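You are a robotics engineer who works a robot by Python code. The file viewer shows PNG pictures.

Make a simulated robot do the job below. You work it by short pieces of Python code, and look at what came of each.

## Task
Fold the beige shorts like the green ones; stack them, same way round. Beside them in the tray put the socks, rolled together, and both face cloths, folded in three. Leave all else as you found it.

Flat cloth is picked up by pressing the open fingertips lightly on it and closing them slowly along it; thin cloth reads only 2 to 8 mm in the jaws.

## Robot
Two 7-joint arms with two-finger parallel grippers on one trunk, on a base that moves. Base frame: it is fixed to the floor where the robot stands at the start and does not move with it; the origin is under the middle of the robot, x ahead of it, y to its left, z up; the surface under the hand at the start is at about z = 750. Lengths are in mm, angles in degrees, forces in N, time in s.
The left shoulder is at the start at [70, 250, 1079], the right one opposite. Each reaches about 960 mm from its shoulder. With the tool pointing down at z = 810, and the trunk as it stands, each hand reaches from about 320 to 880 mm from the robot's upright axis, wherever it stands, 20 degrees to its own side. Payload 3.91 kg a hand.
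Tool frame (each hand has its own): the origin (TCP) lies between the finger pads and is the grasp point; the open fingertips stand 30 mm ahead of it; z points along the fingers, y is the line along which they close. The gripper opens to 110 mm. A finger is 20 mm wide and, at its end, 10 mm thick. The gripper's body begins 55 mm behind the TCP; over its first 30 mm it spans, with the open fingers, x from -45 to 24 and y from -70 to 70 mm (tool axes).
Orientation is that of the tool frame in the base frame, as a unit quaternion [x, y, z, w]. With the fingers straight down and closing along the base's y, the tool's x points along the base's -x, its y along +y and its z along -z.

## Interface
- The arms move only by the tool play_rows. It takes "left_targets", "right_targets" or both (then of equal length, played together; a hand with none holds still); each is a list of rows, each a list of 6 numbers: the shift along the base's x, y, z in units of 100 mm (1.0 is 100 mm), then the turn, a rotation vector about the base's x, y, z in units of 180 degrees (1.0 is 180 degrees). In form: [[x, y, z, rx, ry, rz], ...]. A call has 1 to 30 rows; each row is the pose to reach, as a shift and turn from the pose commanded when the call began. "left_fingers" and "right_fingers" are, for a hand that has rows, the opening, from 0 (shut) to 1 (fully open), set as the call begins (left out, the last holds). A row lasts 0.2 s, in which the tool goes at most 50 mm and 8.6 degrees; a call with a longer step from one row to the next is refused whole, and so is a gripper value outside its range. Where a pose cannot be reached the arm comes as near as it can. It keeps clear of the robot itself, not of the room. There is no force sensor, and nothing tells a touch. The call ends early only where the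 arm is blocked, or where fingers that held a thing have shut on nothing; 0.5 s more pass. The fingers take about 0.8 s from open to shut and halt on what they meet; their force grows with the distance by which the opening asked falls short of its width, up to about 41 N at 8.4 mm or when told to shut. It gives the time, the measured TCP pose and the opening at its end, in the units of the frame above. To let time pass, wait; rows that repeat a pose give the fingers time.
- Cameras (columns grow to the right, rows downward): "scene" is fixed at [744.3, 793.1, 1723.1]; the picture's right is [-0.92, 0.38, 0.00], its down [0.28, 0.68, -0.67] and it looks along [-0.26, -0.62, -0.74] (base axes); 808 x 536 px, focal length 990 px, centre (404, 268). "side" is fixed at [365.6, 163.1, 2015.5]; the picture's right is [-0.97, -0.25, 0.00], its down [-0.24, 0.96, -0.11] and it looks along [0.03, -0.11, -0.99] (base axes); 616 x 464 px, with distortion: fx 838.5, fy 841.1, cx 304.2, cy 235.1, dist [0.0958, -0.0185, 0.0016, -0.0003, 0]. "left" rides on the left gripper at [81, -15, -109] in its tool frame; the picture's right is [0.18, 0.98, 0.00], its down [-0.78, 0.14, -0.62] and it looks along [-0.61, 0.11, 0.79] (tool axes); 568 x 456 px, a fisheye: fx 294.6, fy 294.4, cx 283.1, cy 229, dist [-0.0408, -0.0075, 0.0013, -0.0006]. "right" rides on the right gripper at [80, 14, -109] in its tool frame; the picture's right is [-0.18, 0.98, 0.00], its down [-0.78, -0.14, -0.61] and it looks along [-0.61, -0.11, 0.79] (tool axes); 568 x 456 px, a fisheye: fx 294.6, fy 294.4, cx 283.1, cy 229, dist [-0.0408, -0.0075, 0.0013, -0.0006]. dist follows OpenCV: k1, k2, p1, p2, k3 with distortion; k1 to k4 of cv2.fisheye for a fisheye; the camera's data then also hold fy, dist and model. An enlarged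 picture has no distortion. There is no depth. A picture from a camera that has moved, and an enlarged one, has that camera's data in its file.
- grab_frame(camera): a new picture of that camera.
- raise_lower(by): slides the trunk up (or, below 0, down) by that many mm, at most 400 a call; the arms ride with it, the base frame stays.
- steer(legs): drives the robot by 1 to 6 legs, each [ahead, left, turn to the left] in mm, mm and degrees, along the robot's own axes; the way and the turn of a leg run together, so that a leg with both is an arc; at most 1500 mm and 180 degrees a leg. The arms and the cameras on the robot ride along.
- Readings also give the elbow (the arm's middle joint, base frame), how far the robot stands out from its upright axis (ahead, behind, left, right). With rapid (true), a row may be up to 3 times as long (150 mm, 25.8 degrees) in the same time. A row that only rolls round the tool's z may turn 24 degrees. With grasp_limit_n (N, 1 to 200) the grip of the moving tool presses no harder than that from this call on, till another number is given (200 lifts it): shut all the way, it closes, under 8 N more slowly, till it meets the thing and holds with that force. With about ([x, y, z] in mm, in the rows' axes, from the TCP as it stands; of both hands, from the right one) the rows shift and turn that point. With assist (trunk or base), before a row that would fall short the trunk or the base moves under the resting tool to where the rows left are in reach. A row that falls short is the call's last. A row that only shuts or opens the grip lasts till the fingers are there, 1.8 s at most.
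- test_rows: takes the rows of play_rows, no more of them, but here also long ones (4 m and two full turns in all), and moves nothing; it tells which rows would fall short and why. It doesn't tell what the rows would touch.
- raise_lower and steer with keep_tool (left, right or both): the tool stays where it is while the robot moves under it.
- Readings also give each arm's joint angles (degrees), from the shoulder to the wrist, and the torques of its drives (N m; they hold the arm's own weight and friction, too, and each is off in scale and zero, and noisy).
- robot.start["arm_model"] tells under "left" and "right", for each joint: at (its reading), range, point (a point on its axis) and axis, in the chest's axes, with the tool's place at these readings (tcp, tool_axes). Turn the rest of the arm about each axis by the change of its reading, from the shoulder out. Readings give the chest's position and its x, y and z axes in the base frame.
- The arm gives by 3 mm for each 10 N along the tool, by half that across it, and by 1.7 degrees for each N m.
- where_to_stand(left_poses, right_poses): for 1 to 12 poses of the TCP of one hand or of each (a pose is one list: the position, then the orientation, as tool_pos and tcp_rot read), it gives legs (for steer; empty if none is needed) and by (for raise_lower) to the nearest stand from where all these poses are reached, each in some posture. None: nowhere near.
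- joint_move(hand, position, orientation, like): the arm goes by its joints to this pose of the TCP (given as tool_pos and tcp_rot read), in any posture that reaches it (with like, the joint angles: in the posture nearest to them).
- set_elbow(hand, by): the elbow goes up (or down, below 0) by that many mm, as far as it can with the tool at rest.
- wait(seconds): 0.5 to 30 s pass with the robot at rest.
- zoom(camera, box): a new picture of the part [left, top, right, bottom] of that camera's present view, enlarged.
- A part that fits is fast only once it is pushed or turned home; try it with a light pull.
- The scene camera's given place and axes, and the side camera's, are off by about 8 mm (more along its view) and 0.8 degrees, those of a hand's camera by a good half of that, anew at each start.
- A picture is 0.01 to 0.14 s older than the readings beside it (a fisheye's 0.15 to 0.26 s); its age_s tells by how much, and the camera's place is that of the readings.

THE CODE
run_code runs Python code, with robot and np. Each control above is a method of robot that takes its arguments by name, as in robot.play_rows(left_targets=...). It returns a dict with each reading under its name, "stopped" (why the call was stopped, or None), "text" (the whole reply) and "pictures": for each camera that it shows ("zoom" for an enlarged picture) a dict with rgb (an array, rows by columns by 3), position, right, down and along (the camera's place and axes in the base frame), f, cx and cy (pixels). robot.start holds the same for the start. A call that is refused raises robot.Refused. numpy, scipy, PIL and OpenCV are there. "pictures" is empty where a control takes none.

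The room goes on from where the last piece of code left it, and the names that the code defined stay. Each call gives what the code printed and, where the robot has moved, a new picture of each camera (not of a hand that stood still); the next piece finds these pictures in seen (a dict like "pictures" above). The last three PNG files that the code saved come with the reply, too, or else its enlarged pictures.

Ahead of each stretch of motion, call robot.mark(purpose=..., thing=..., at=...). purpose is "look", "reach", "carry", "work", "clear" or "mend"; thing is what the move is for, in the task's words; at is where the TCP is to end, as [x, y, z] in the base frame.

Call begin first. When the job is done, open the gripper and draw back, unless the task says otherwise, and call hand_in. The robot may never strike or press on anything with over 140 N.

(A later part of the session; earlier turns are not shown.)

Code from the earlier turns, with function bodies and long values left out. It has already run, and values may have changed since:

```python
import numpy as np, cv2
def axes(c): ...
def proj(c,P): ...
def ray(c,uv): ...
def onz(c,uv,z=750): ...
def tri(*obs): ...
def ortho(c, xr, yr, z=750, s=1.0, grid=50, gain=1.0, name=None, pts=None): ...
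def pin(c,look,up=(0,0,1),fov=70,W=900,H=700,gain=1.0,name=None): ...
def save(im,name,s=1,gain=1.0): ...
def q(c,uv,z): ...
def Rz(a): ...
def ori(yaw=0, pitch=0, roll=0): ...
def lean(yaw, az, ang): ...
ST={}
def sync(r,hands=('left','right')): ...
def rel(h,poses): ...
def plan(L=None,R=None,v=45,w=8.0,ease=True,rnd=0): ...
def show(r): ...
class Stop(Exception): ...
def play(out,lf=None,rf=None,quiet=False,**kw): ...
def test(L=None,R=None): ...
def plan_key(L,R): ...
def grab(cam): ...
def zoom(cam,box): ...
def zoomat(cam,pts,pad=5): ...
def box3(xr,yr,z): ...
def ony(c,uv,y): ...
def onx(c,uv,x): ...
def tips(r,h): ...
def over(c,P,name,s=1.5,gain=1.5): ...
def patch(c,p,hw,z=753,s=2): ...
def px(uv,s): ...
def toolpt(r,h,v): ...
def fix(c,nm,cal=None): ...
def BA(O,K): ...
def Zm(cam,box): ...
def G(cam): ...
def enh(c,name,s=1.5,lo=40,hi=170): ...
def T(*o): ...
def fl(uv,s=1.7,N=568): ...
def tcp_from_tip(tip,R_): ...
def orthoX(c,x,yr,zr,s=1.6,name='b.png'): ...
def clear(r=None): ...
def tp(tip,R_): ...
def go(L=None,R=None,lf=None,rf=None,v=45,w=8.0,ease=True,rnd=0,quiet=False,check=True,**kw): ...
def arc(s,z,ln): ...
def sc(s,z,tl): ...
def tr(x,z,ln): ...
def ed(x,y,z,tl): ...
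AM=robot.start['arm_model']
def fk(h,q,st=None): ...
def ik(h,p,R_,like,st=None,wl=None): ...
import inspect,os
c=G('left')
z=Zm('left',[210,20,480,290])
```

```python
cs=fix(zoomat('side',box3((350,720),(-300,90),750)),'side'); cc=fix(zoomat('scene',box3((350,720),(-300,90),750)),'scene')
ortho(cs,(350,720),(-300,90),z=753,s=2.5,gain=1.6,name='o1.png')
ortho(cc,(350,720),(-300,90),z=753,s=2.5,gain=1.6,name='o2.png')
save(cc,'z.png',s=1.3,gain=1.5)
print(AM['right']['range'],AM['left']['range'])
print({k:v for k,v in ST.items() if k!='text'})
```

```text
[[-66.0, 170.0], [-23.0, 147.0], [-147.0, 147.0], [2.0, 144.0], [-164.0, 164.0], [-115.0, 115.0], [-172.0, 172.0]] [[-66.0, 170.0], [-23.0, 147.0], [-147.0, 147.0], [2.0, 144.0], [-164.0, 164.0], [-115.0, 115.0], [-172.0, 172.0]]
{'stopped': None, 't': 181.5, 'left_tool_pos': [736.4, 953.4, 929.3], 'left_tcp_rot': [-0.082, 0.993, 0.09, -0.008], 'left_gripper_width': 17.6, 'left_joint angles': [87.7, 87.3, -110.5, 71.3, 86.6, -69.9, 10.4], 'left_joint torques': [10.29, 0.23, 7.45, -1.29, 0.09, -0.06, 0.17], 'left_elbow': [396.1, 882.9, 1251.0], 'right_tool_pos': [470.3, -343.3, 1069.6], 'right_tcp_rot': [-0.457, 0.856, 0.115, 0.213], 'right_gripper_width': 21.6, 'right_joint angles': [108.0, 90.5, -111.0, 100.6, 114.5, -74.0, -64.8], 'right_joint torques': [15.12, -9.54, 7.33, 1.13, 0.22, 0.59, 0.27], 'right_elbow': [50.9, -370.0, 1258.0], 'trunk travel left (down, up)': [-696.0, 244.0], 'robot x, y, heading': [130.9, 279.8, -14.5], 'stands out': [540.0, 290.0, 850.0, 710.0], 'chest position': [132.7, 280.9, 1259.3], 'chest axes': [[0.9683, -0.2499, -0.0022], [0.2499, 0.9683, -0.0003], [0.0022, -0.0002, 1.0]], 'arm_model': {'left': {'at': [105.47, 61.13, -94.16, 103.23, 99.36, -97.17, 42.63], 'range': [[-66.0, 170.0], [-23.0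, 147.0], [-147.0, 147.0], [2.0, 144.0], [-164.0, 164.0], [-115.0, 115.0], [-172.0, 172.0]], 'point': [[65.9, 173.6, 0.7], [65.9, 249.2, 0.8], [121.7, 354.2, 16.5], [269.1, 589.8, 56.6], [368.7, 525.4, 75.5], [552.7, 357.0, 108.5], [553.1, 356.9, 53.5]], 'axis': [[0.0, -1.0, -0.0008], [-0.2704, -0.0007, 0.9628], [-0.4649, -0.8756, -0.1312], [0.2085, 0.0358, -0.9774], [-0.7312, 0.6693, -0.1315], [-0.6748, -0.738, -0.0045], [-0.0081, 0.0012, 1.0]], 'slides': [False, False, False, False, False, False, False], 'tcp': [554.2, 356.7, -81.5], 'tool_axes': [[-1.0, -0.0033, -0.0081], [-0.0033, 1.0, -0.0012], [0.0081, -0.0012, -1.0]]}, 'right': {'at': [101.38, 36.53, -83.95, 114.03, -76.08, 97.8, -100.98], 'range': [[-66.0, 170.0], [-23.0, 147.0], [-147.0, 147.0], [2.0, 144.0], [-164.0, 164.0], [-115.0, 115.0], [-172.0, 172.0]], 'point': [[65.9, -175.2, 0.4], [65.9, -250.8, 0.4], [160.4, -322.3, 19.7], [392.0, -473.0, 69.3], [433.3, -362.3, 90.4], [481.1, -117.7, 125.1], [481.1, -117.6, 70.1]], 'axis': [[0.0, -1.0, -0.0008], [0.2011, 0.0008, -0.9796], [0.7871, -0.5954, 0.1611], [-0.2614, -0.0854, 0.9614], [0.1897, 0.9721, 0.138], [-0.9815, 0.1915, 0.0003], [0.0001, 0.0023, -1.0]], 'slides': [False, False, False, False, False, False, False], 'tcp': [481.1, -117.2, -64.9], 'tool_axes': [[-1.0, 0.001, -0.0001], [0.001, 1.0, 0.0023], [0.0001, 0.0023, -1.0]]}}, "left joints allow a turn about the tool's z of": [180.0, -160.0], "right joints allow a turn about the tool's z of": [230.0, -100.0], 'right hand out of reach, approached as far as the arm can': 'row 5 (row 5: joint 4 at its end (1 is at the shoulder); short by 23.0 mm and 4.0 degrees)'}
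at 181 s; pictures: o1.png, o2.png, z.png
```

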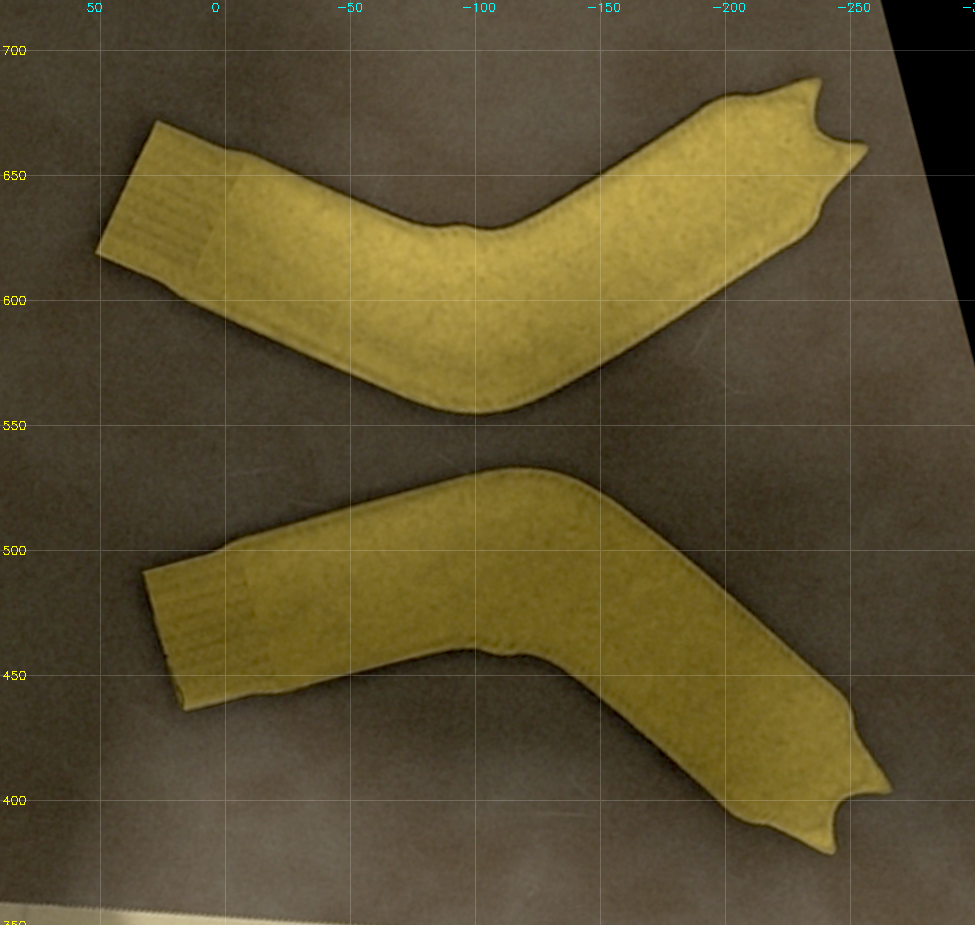

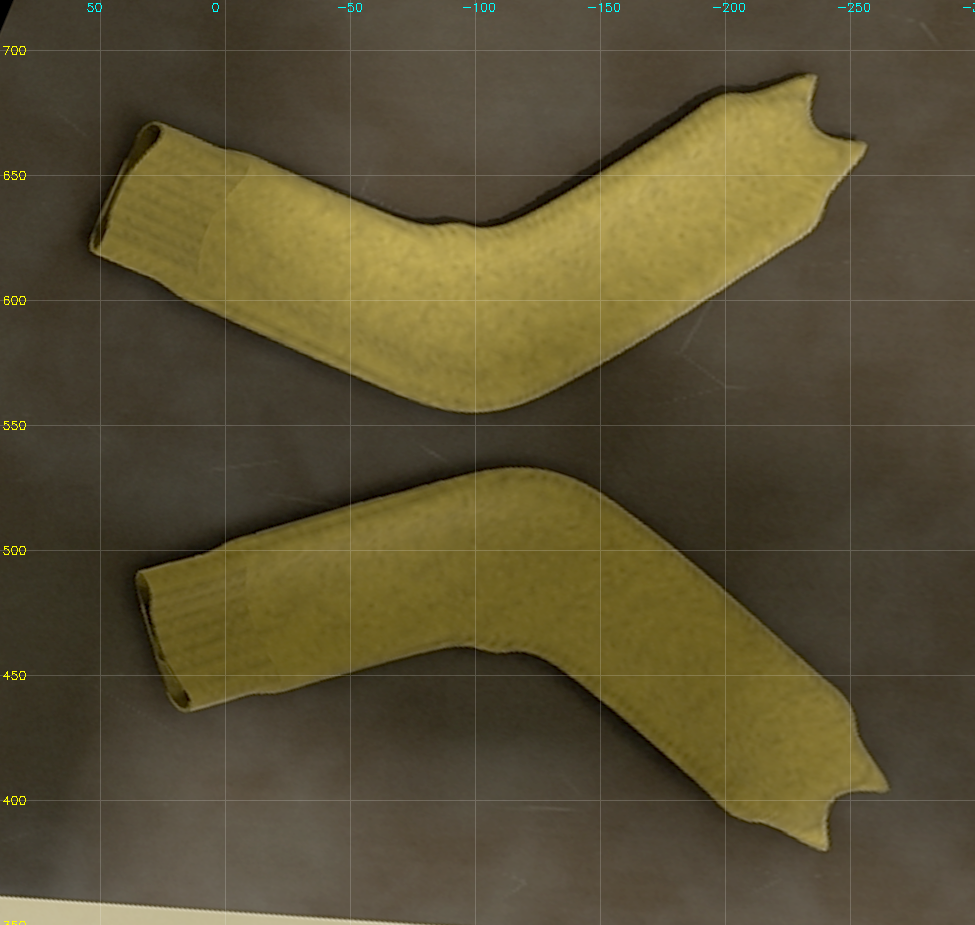

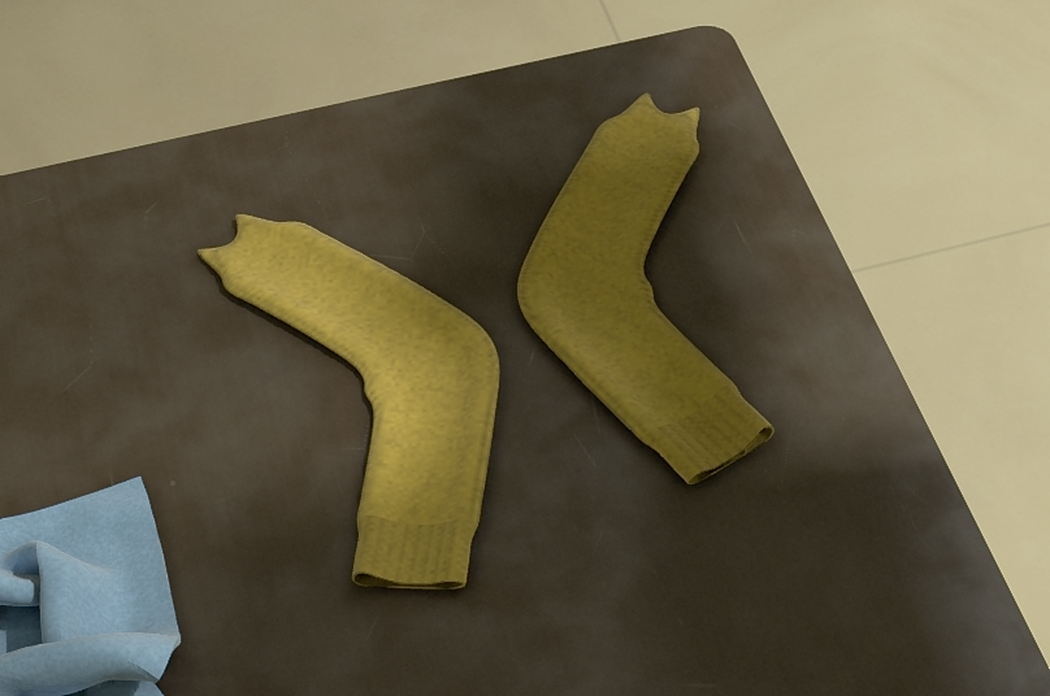

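```python
def xf(S,pose):
    # pose meant for stand S -> equivalent pose at the present stand
    b=np.array(ST['robot x, y, heading']); d=Rz(b[2]-S[2]); p,R_=pose
    p=np.array(p,float); q=d.apply([p[0]-S[0],p[1]-S[1],0]); return (np.array([q[0]+b[0],q[1]+b[1],p[2]]),d*R_)
def leg_to(S):
    b=np.array(ST['robot x, y, heading']); d=Rz(-b[2]).apply([S[0]-b[0],S[1]-b[1],0])[:2]; th=np.radians(S[2]-b[2])
    if abs(th)>1e-4:
        V=np.array([[np.sin(th),-(1-np.cos(th))],[1-np.cos(th),np.sin(th)]])/th; d=np.linalg.solve(V,d)
    return [float(d[0]),float(d[1]),float(np.degrees(th))]
def st_at(S,z=None):
    a=np.radians(S[2]); return {'chest position':[S[0]+2,S[1],z or ST['chest position'][2]],'chest axes':[[np.cos(a),np.sin(a),0],[-np.sin(a),np.cos(a),0],[0,0,1]]}
S1=(0,0,0)
print(leg_to(S1))
Lw=[((600,600,1020),ori(-40)),xf(S1,((448,0,900),ori(-103))),xf(S1,((448,0,781),ori(-103))),xf(S1,((555,0,890),ori(-95))),xf(S1,tp((655,5,760),lean(-86,184,40)))]
Rw=[((465,-200,1020),ori(58)),xf(S1,((400,-214,900),ori(77))),xf(S1,((400,-214,781),ori(77))),xf(S1,((545,-214,890),ori(85))),xf(S1,tp((672,-208,760),lean(94,184,40)))]
r=test(Lw,Rw)
# winding posture search
st=st_at(S1)
from scipy.optimize import least_squares
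for P in [(530,60,930),(560,0,930),(600,0,930),(500,0,930),(560,-60,930),(560,60,980)]:
  for slope in (10,25):
    def res(x):
        q=np.r_[x,0,0,0]; a,b,_=fk('right',q,st); return np.r_[a-P,3*(np.degrees(np.arcsin(-b.apply([0,0,1])[2]))-slope)]
    lo,hi=np.array(AM['right']['range'])[:4].T
    s=least_squares(res,[90,70,-90,90],bounds=(lo,hi)); a,b,pts=fk('right',np.r_[s.x,0,0,0],st); z=b.apply([0,0,1])
    print(P,slope,s.x.round(),round(np.linalg.norm(s.fun),1),'head',round(np.degrees(np.arctan2(z[1],z[0]))),'elbow',pts[3].round())
```

```text
[-94.79574350615297, -294.868679606665, 14.500000000000002]
left hand would fall short: row 5 (row 5: the arm is stretched; short by 38.0 mm and 11.0 degrees; the last pose is in reach with the trunk moved by -250.0 mm; with assist the robot looks for a place from which the rows are in reach)
right hand would fall short: row 5 (row 5: the arm is stretched; short by 27.0 mm and 6.0 degrees; the last pose is in reach with the trunk moved by -150.0 mm; with assist the robot looks for a place from which the rows are in reach)
(530, 60, 930) 10 [ 50.  33. -86. 102.] 0.0 head 71 elbow [ 334. -453. 1039.]
(530, 60, 930) 25 [  77.   30. -112.  102.] 0.0 head 79 elbow [ 415. -432. 1173.]
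(560, 0, 930) 10 [ 46.  39. -80. 103.] 0.0 head 64 elbow [ 305. -487. 1039.]
(560, 0, 930) 25 [  76.   37. -111.  103.] 0.0 head 72 elbow [ 388. -475. 1173.]
(600, 0, 930) 10 [ 48.  36. -79.  97.] 0.0 head 61 elbow [ 318. -472. 1039.]
(600, 0, 930) 25 [  76.   35. -110.   97.] 0.0 head 68 elbow [ 396. -463. 1172.]
(500, 0, 930) 10 [ 44.  42. -82. 110.] 0.0 head 69 elbow [ 285. -506. 1040.]
(500, 0, 930) 25 [  76.   39. -113.  110.] 0.0 head 78 elbow [ 378. -490. 1174.]
(560, -60, 930) 10 [ 40.  45. -73. 106.] 0.0 head 59 elbow [ 263. -523. 1039.]
(560, -60, 930) 25 [  74.   45. -109.  106.] 0.0 head 68 elbow [ 352. -520. 1173.]
(560, 60, 980) 10 [ 60.  34. -89. 102.] 0.0 head 71 elbow [ 366. -455. 1087.]
(560, 60, 980) 25 [  85.   29. -114.  102.] 0.0 head 77 elbow [ 425. -428. 1220.]
at 181 s; pictures: scene, side
```

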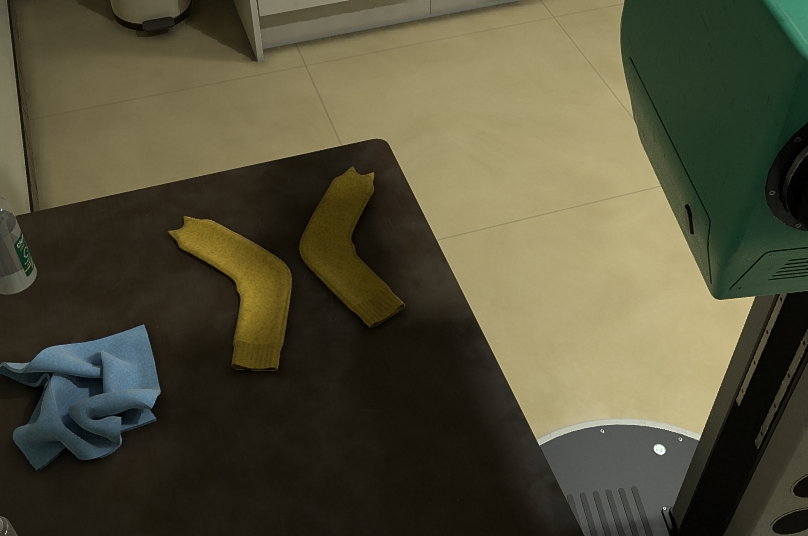

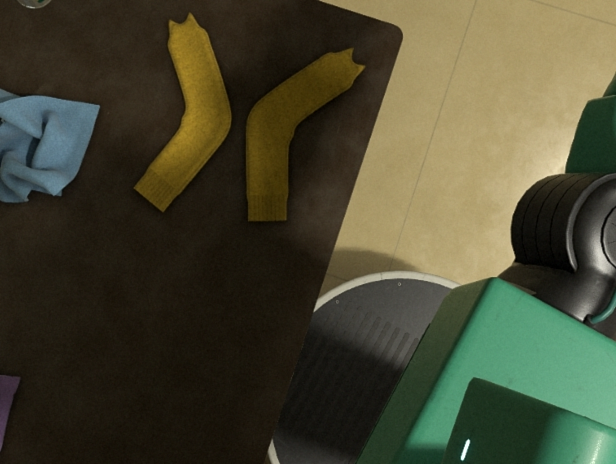

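```python
S1=(0,10,0)
Lw=[((650,600,1020),ori(-40)),xf(S1,((655,8,900),ori(-85.5))),xf(S1,((655,8,781),ori(-85.5))),xf(S1,((540,0,890),ori(-95))),xf(S1,tp((452,0,760),lean(-103,-13,40))),xf(S1,tp((410,5,800),lean(-103,-13,40))),xf(S1,((465,30,860),ori(-15))),xf(S1,((465,30,781),ori(14)))]
Rw=[((590,-200,1020),ori(68)),xf(S1,((675,-208,900),ori(94.5))),xf(S1,((675,-208,781),ori(94.5))),xf(S1,((545,-214,890),ori(85))),xf(S1,tp((405,-214,760),lean(77,-13,40))),xf(S1,tp((370,-205,800),lean(77,-13,40))),xf(S1,tp((400,-230,900),lean(77,20,40))),None]
r=test(Lw,Rw)
```

```text
every row is in reach
at 181 s; pictures: scene, side
```

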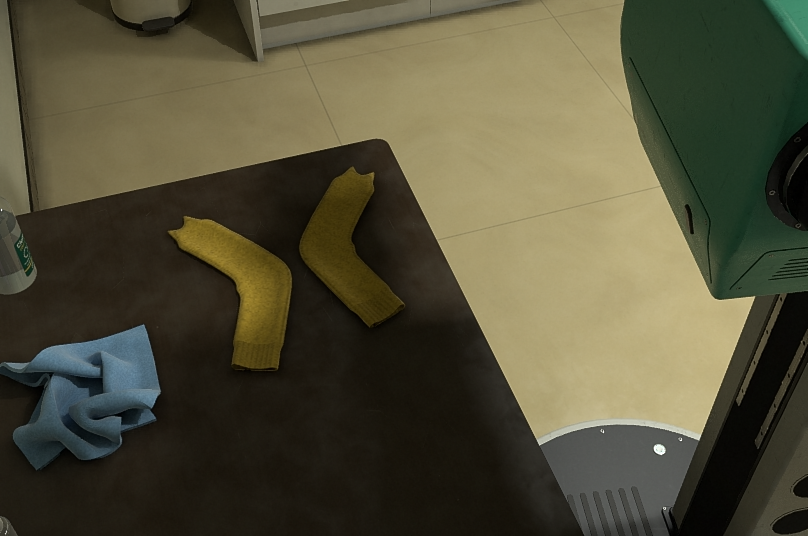

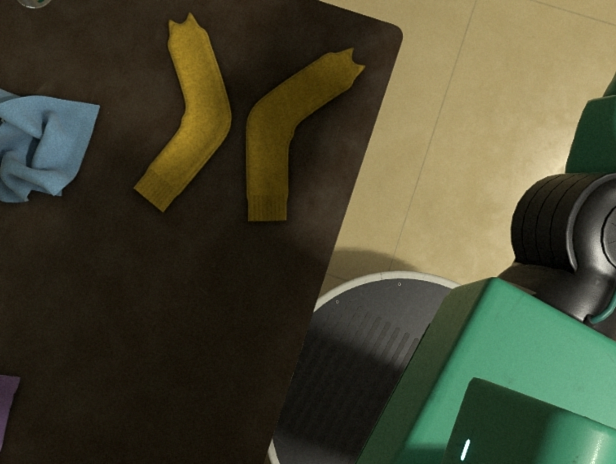

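```python
robot.mark(purpose='reach',thing='far sock',at=[655,8,781])
go(L=[((700,800,1010),ori(-10)),xf(S1,((655,8,930),ori(-85.5)))],R=[((510,-300,1050),ori(60,10)),xf(S1,((675,-208,930),ori(94.5)))],lf=0.38,rf=0.38,rnd=2,v=48)
clear()
r=robot.steer(legs=[leg_to(S1)]); sync(r); show(r)
cl=G('left'); cr=G('right')
ortho(cl,(500,780),(-150,130),z=756,s=2.5,gain=1.6,name='o1.png')
ortho(cr,(500,780),(-330,-50),z=756,s=2.5,gain=1.6,name='o2.png')
```

```text
left [764.6 113.8 929.3] err [ 0.1 -0.1 -0.7] 0.2 w 41.7 q [84, 10, -103, 72, 89, -75, -24] elb [656, 459, 1218]
right [729.2 -99.2 931. ] err [-0.6  1.1  1. ] 0.2 w 41.6 q [90, 33, -112, 80, 94, -69, -49] elb [419, -260, 1257]
t 186.8 base [130.9, 279.8, -14.5] chest z 1261.1 stopped None
[('left', 'lid', 286, 'shelf', 476), ('right', 'lid', 672, 'shelf', 960)]
left [660.   22.8 929.2] err [0. 0. 0.] 0.0 w 41.7 q [84, 10, -103, 72, 89, -75, -24] elb [462, 325, 1218]
right [ 682.5 -191.7  930.4] err [0. 0. 0.] 0.0 w 41.6 q [90, 33, -112, 80, 94, -69, -49] elb [426, -430, 1257]
t 188.9 base [1.6, 12.8, 0.7] chest z 1261.1 stopped None
at 189 s; pictures: scene, right, left, side, o1.png, o2.png
```

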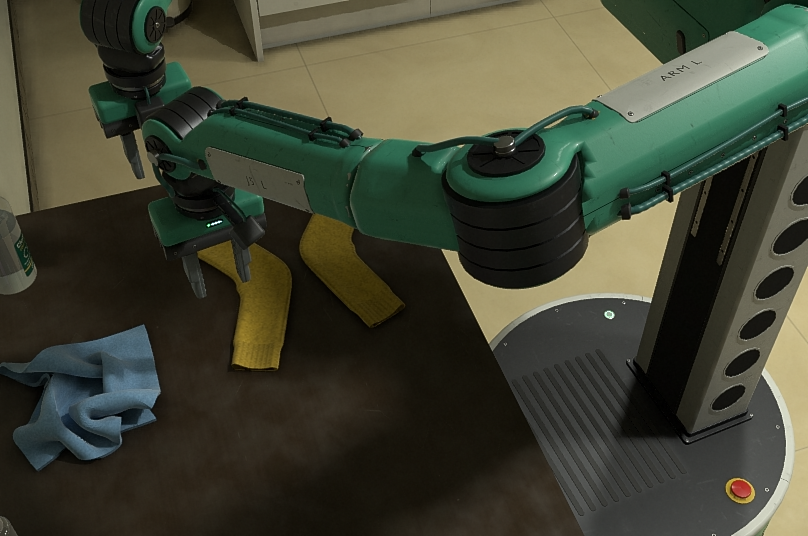

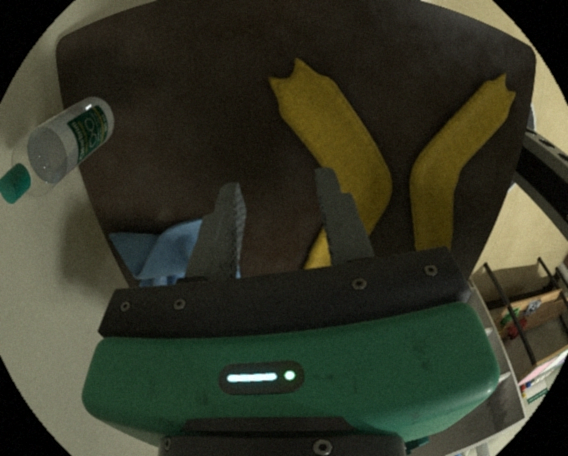

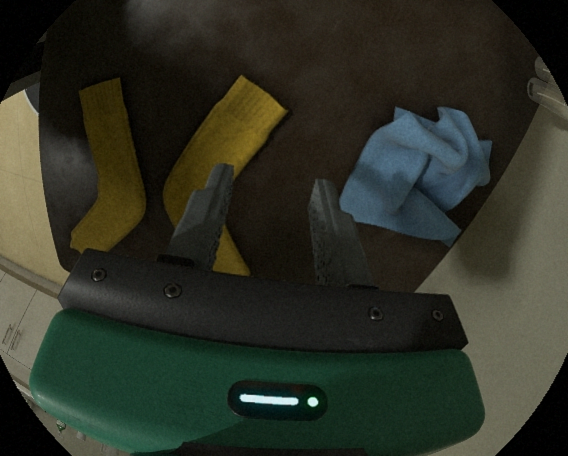

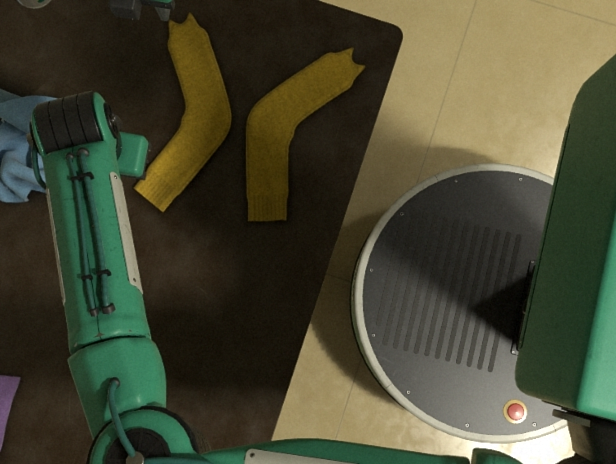

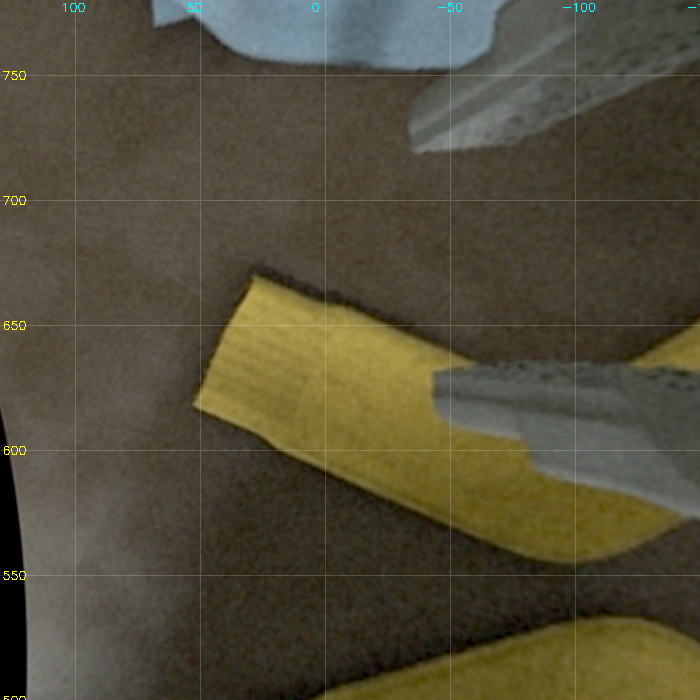

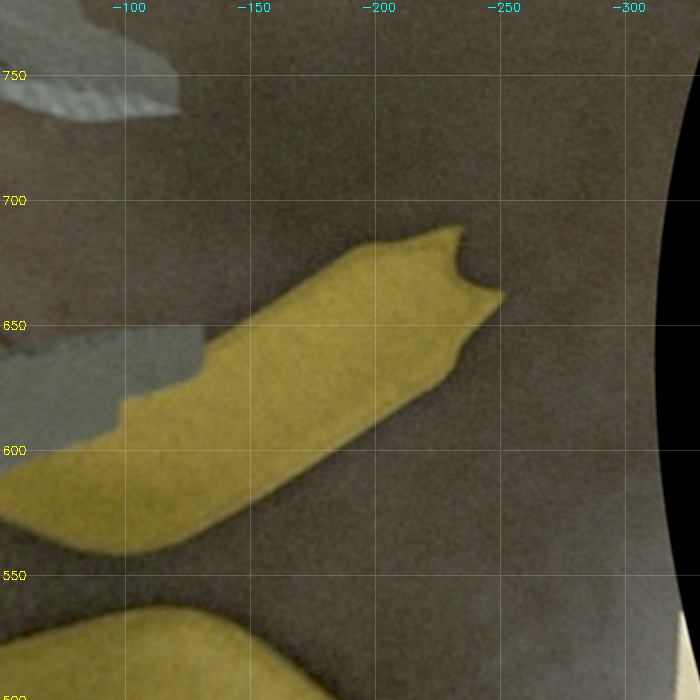

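```python
RL=ori(-88); RR=ori(97)
go(L=[((657,6,820),RL),((657,6,782),RL)],R=[((678,-206,820),RR),((678,-206,780.5),RR)],v=[45,18],quiet=True)
c1=G('left'); c2=G('right')
robot.mark(purpose='work',thing='far sock',at=[645,6,782])
go(L=[(648,6,782),(643,6,782)],R=[(669,-207,780.5),(664,-208,780.5)],lf=0,rf=0,v=[4,3],ease=False,grasp_limit_n=35)
robot.mark(purpose='carry',thing='far sock',at=[452,0,790])
go(L=[(628,4,830)],R=[(640,-209,829)],v=25)
save(np.hstack([c1['rgb'],c2['rgb']]),'a.png',gain=1.4)
```

```text
left [643.    4.2 783.7] err [ 0.  -1.8  1.7] 0.1 w 2.7 q [72, 4, -108, 59, 83, -65, -29] elb [448, 281, 1134]
right [ 663.4 -209.7  780.7] err [-0.6 -1.7  0.2] 0.1 w 2.0 q [77, 30, -114, 71, 88, -57, -52] elb [424, -414, 1174]
t 192.0 base [1.7, 12.9, 0.7] chest z 1261.8 stopped None
left [627.5   3.1 830.8] err [-0.5 -0.9  0.8] 0.3 w 2.7 q [76, 7, -106, 69, 83, -69, -24] elb [454, 303, 1161]
right [ 639.5 -211.   829.6] err [-0.5 -2.   0.6] 0.2 w 2.1 q [82, 35, -115, 82, 87, -60, -47] elb [414, -444, 1209]
t 193.4 base [1.7, 12.9, 0.7] chest z 1261.7 stopped None
at 193 s; pictures: scene, right, left, side, a.png
```

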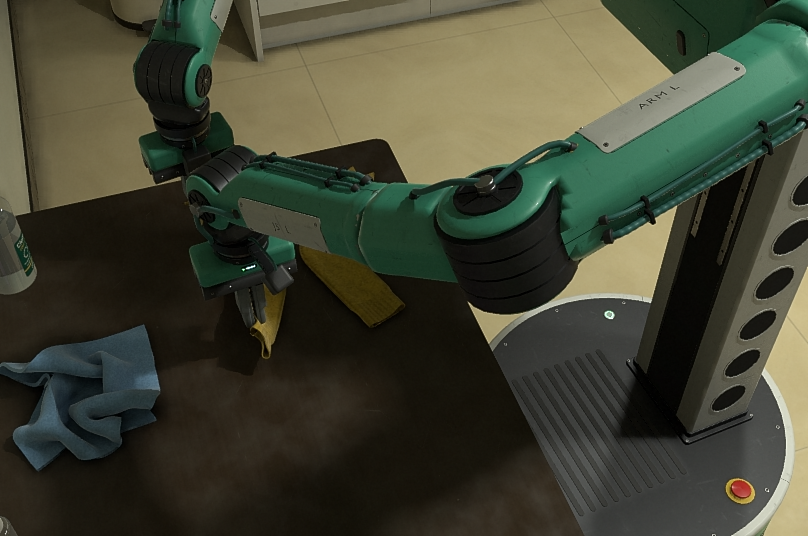

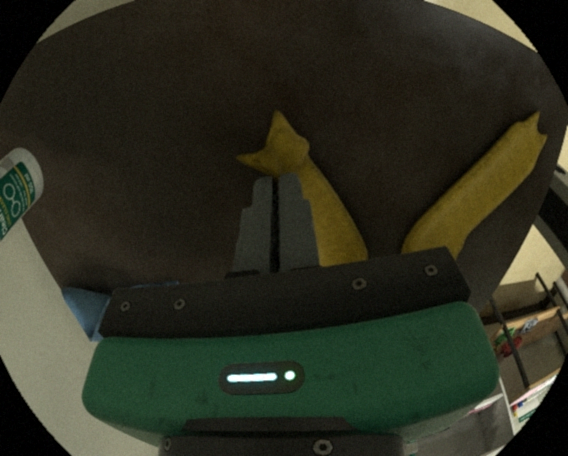

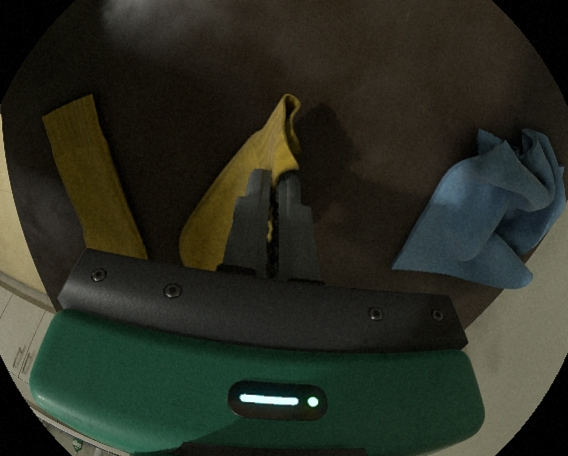

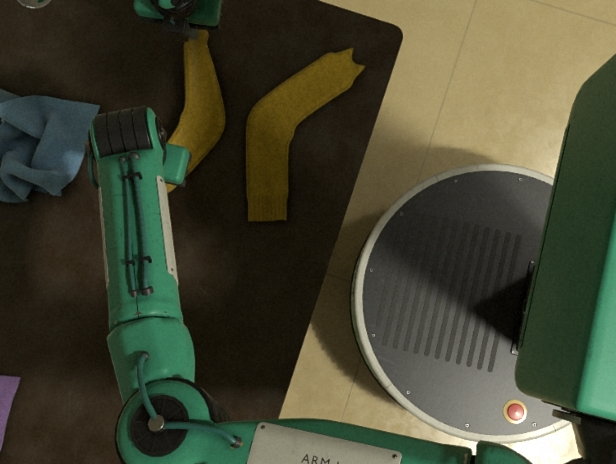

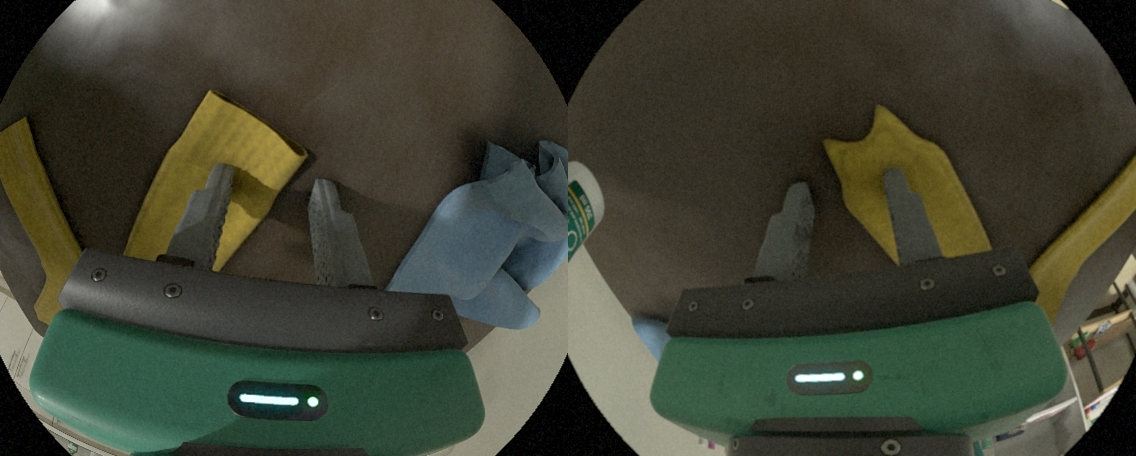

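```python
Fp=np.array([(672,27),(619,51),(689,-238),(661,-256),(555,-102),(629,-97)],float); Np=np.array([(436,16),(492,33),(379,-243),(404,-266),(533,-120),(461,-105)],float)
U,_,Vt=np.linalg.svd((Fp-Fp.mean(0)).T@(Np-Np.mean(0))); M=U@np.diag([1,-np.linalg.det(U@Vt)])@Vt
mir=lambda p:(np.array(p,float)-Fp.mean(0))@M+Np.mean(0)
print((mir(Fp)-Np).round(),mir((643,6)),mir((664,-208)))
gL,gR=mir((643,6)),mir((664,-208)); d=(gL-gR)/np.linalg.norm(gL-gR); n=np.array([d[1],-d[0]]); az=np.degrees(np.arctan2(n[1],n[0])); D=(Np[4]-gL)@n; print(az,D)
yl=az-92; yr=az+92
tL=gL+n*(D+4); tR=gR+n*(D+4); print(tL,tR)
go(L=[((598,0,868),ori(-95)),((*tL,890),ori(yl))],R=[((590,-215,868),ori(90)),((*tR,889),ori(yr))],v=30,rnd=1)
cs=fix(zoomat('side',box3((350,720),(-300,90),750)),'side'); save(cs,'z.png',gain=1.5)
c1=G('left'); c2=G('right'); save(np.hstack([c1['rgb'],c2['rgb']]),'a.png',gain=1.5,s=1.3)
```

```text
[[-1.  3.]
 [-1.  2.]
 [ 2.  2.]
 [ 2.  3.]
 [-0. -5.]
 [-1. -5.]] [460.81505165  -5.98688436] [ 409.60320103 -214.82736501]
-13.778188259169378 97.26161792296769
[559.16286814 -30.10373025] [ 507.95101753 -238.94421089]
left [559.1 -31.9 889.9] err [-0.1 -1.8 -0.1] 0.2 w 2.7 q [82, 8, -106, 85, 83, -72, -28] elb [462, 308, 1200]
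right [ 507.1 -240.6  889.8] err [-0.9 -1.7  0.8] 0.3 w 2.0 q [89, 51, -118, 113, 77, -64, -13] elb [345, -532, 1249]
t 195.4 base [1.7, 12.9, 0.7] chest z 1261.4 stopped None
at 196 s; pictures: scene, right, left, side, z.png, a.png
```

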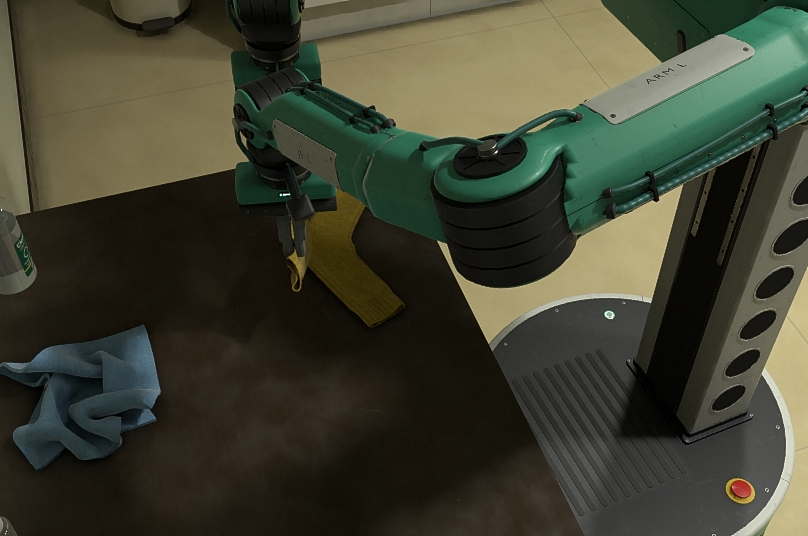

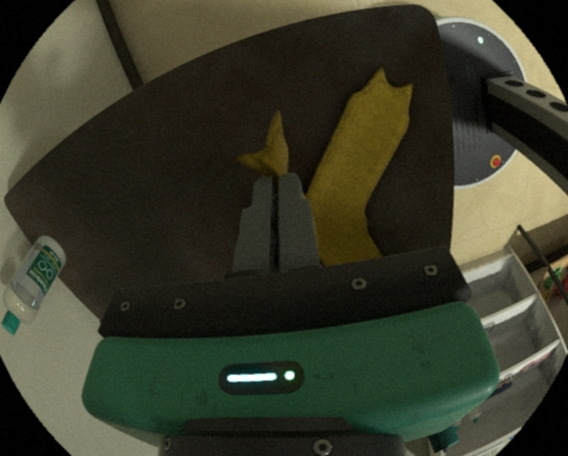

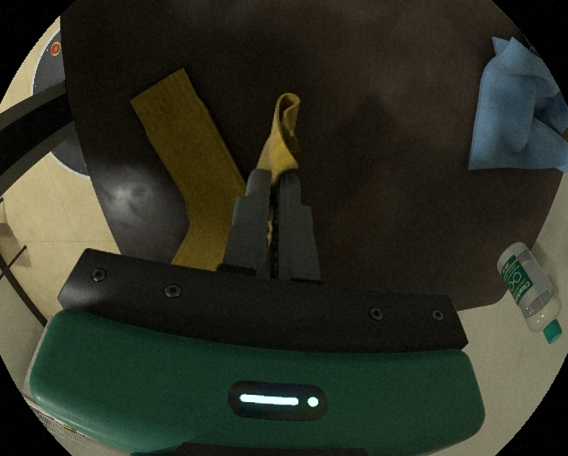

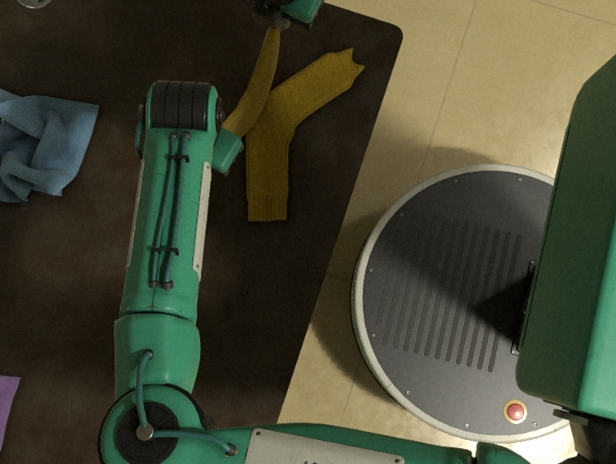

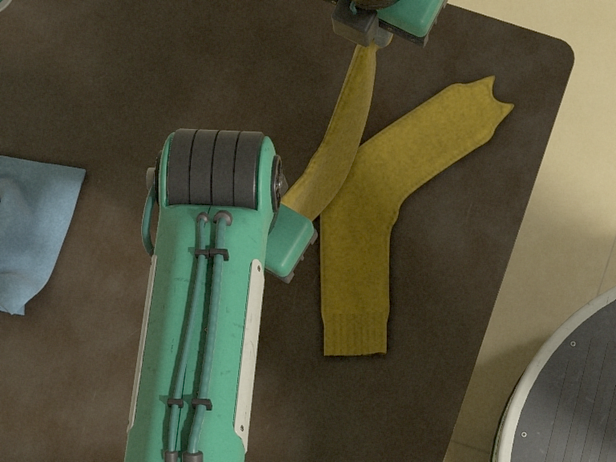

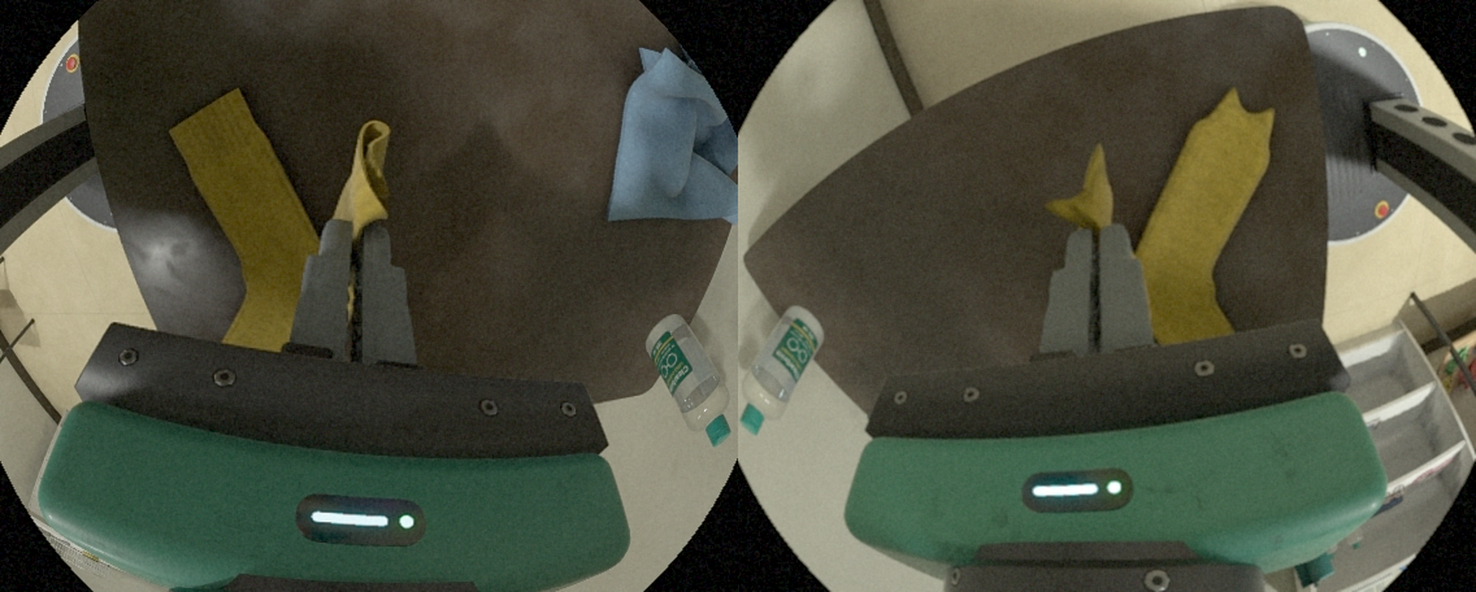

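```python
ortho(cs,(350,650),(-300,60),z=760,s=2.5,gain=1.6,name='o1.png',pts=[(*tL,0),(*tR,0),(533,-120,0)])
```

```text
at 196 s; pictures: o1.png
```

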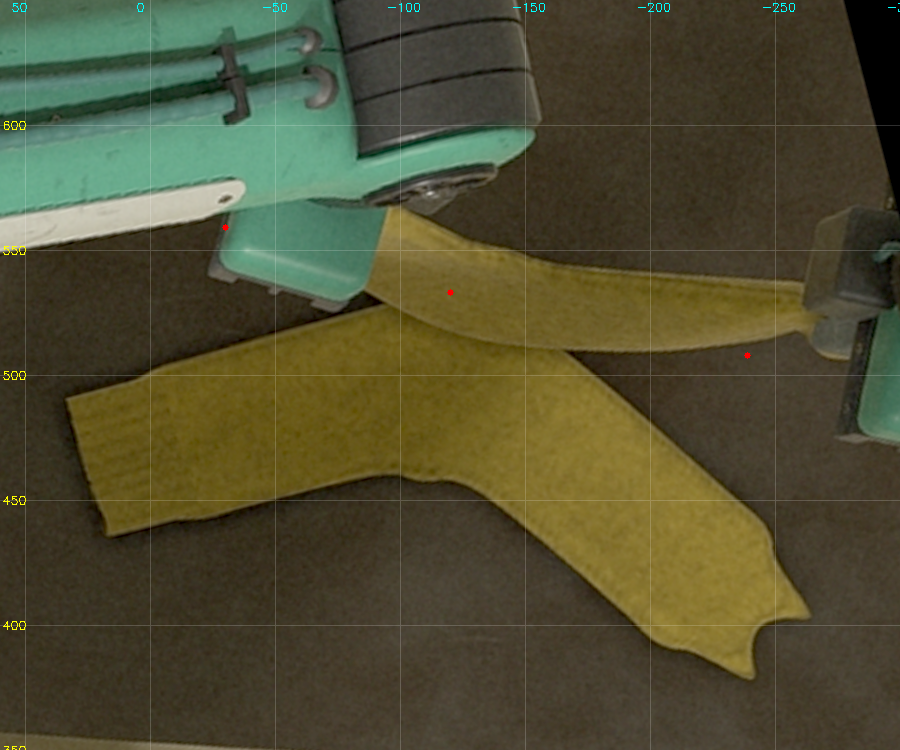

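```python
def sk(s,z,tl):
    return dict(L=[tp((*(gL+n*s),z),lean(yl,az,tl))],R=[tp((*(gR+n*s),z-1),lean(yr,az,tl))])
go(**sk(D+4,858,35),w=7)
cs=fix(zoomat('side',box3((350,720),(-300,90),750)),'side'); ortho(cs,(350,650),(-300,60),z=760,s=2.5,gain=1.6,name='o1.png',pts=[(533,-120,0)])
c1=G('left'); c2=G('right'); save(np.hstack([c1['rgb'],c2['rgb']]),'a.png',gain=1.5,s=1.3)
cc=fix(zoomat('scene',box3((350,720),(-300,90),750)),'scene'); save(cc,'z.png',gain=1.5)
```

```text
left [542.1 -28.1 882.9] err [-0.4 -2.1  0.3] 0.2 w 2.7 q [81, 12, -115, 105, 36, -67, 7] elb [457, 335, 1193]
right [ 489.7 -236.9  881.3] err [-1.5 -2.1 -0.3] 0.4 w 2.0 q [82, 52, -123, 128, 23, -73, 22] elb [338, -534, 1215]
t 197.5 base [1.7, 12.9, 0.7] chest z 1261.2 stopped None
at 198 s; pictures: scene, right, left, side, o1.png, a.png, z.png
```

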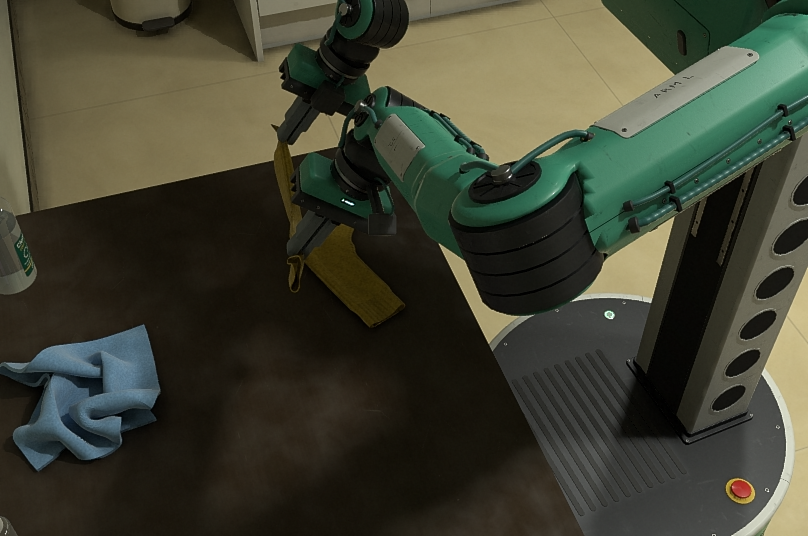

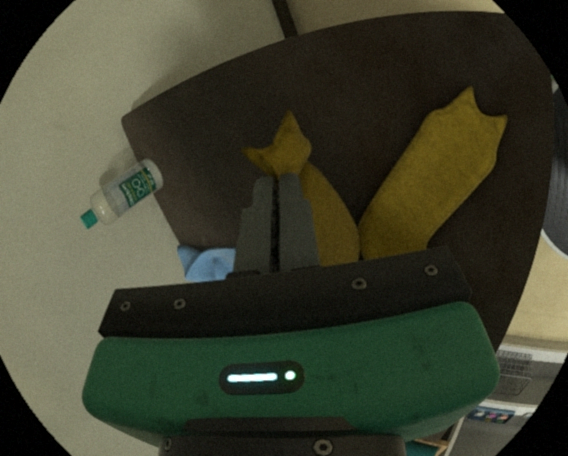

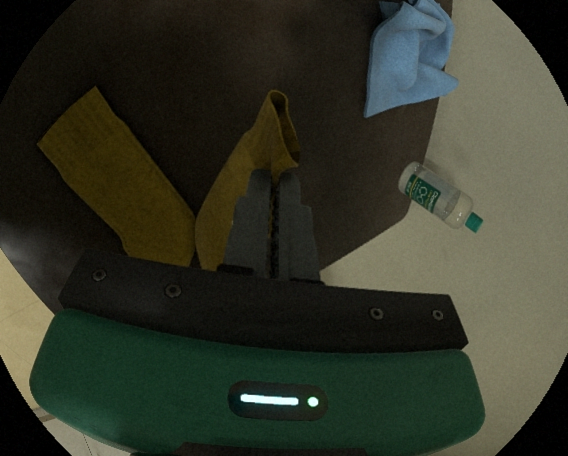

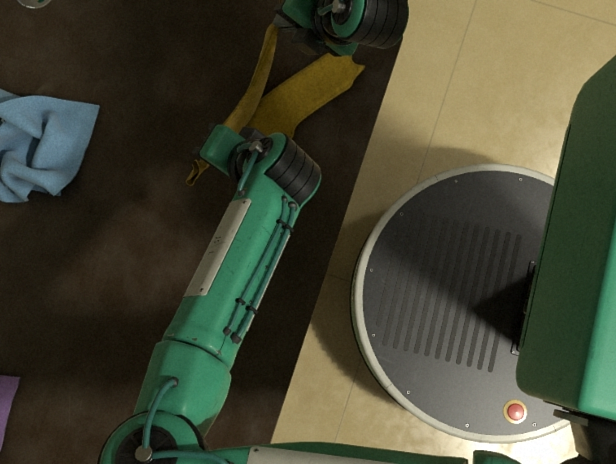

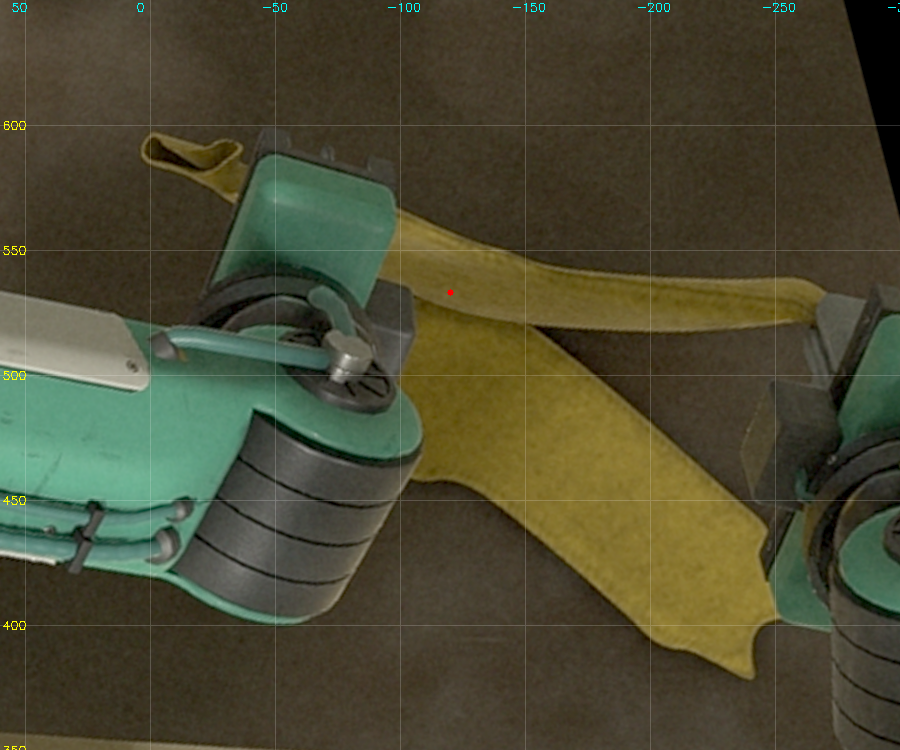

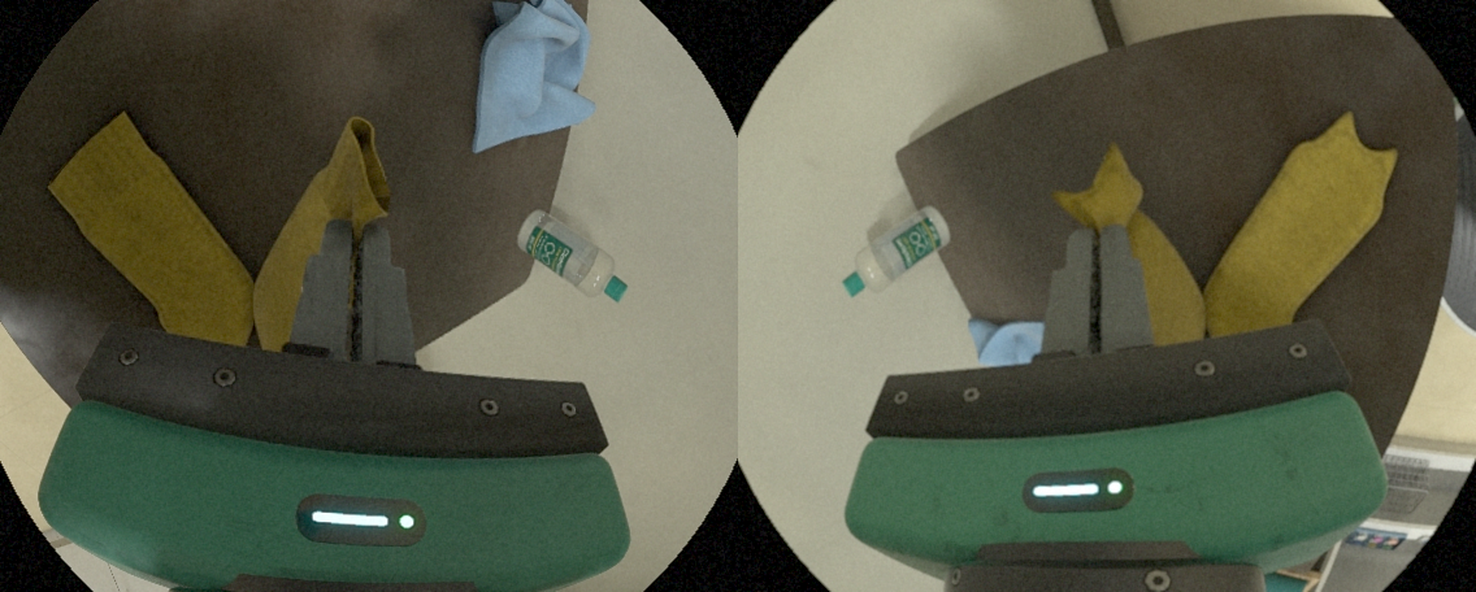

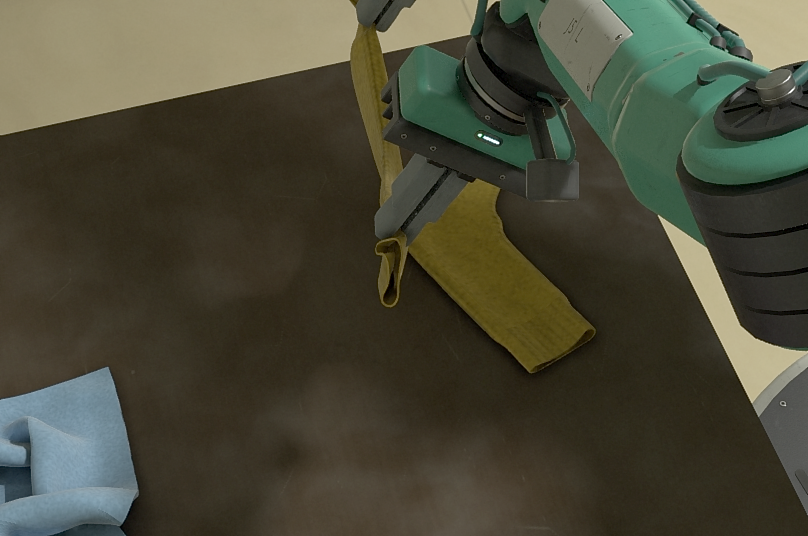

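```python
print(tri((c1,(253/1.3,312/1.3)),(c2,((1204-738)/1.3,318/1.3))))
p=proj(cs,np.array([526,-122,760.])); print(tri((c1,(253/1.3,312/1.3)),(c2,((1204-738)/1.3,318/1.3)),(cs,p)))
z1=Zm('left',[140,150,280,290]); z2=Zm('right',[290,150,430,290]); save(np.hstack([z1['rgb'],z2['rgb']]),'a.png',gain=1.7,s=1.2)
```

```text
(array([ 522.99521204, -130.12473575,  767.17599157]), [0.0, 0.0])
(array([ 524.29382031, -125.79547481,  766.08512845]), [4.1, 2.6, 5.2])
at 198 s; pictures: a.png
```

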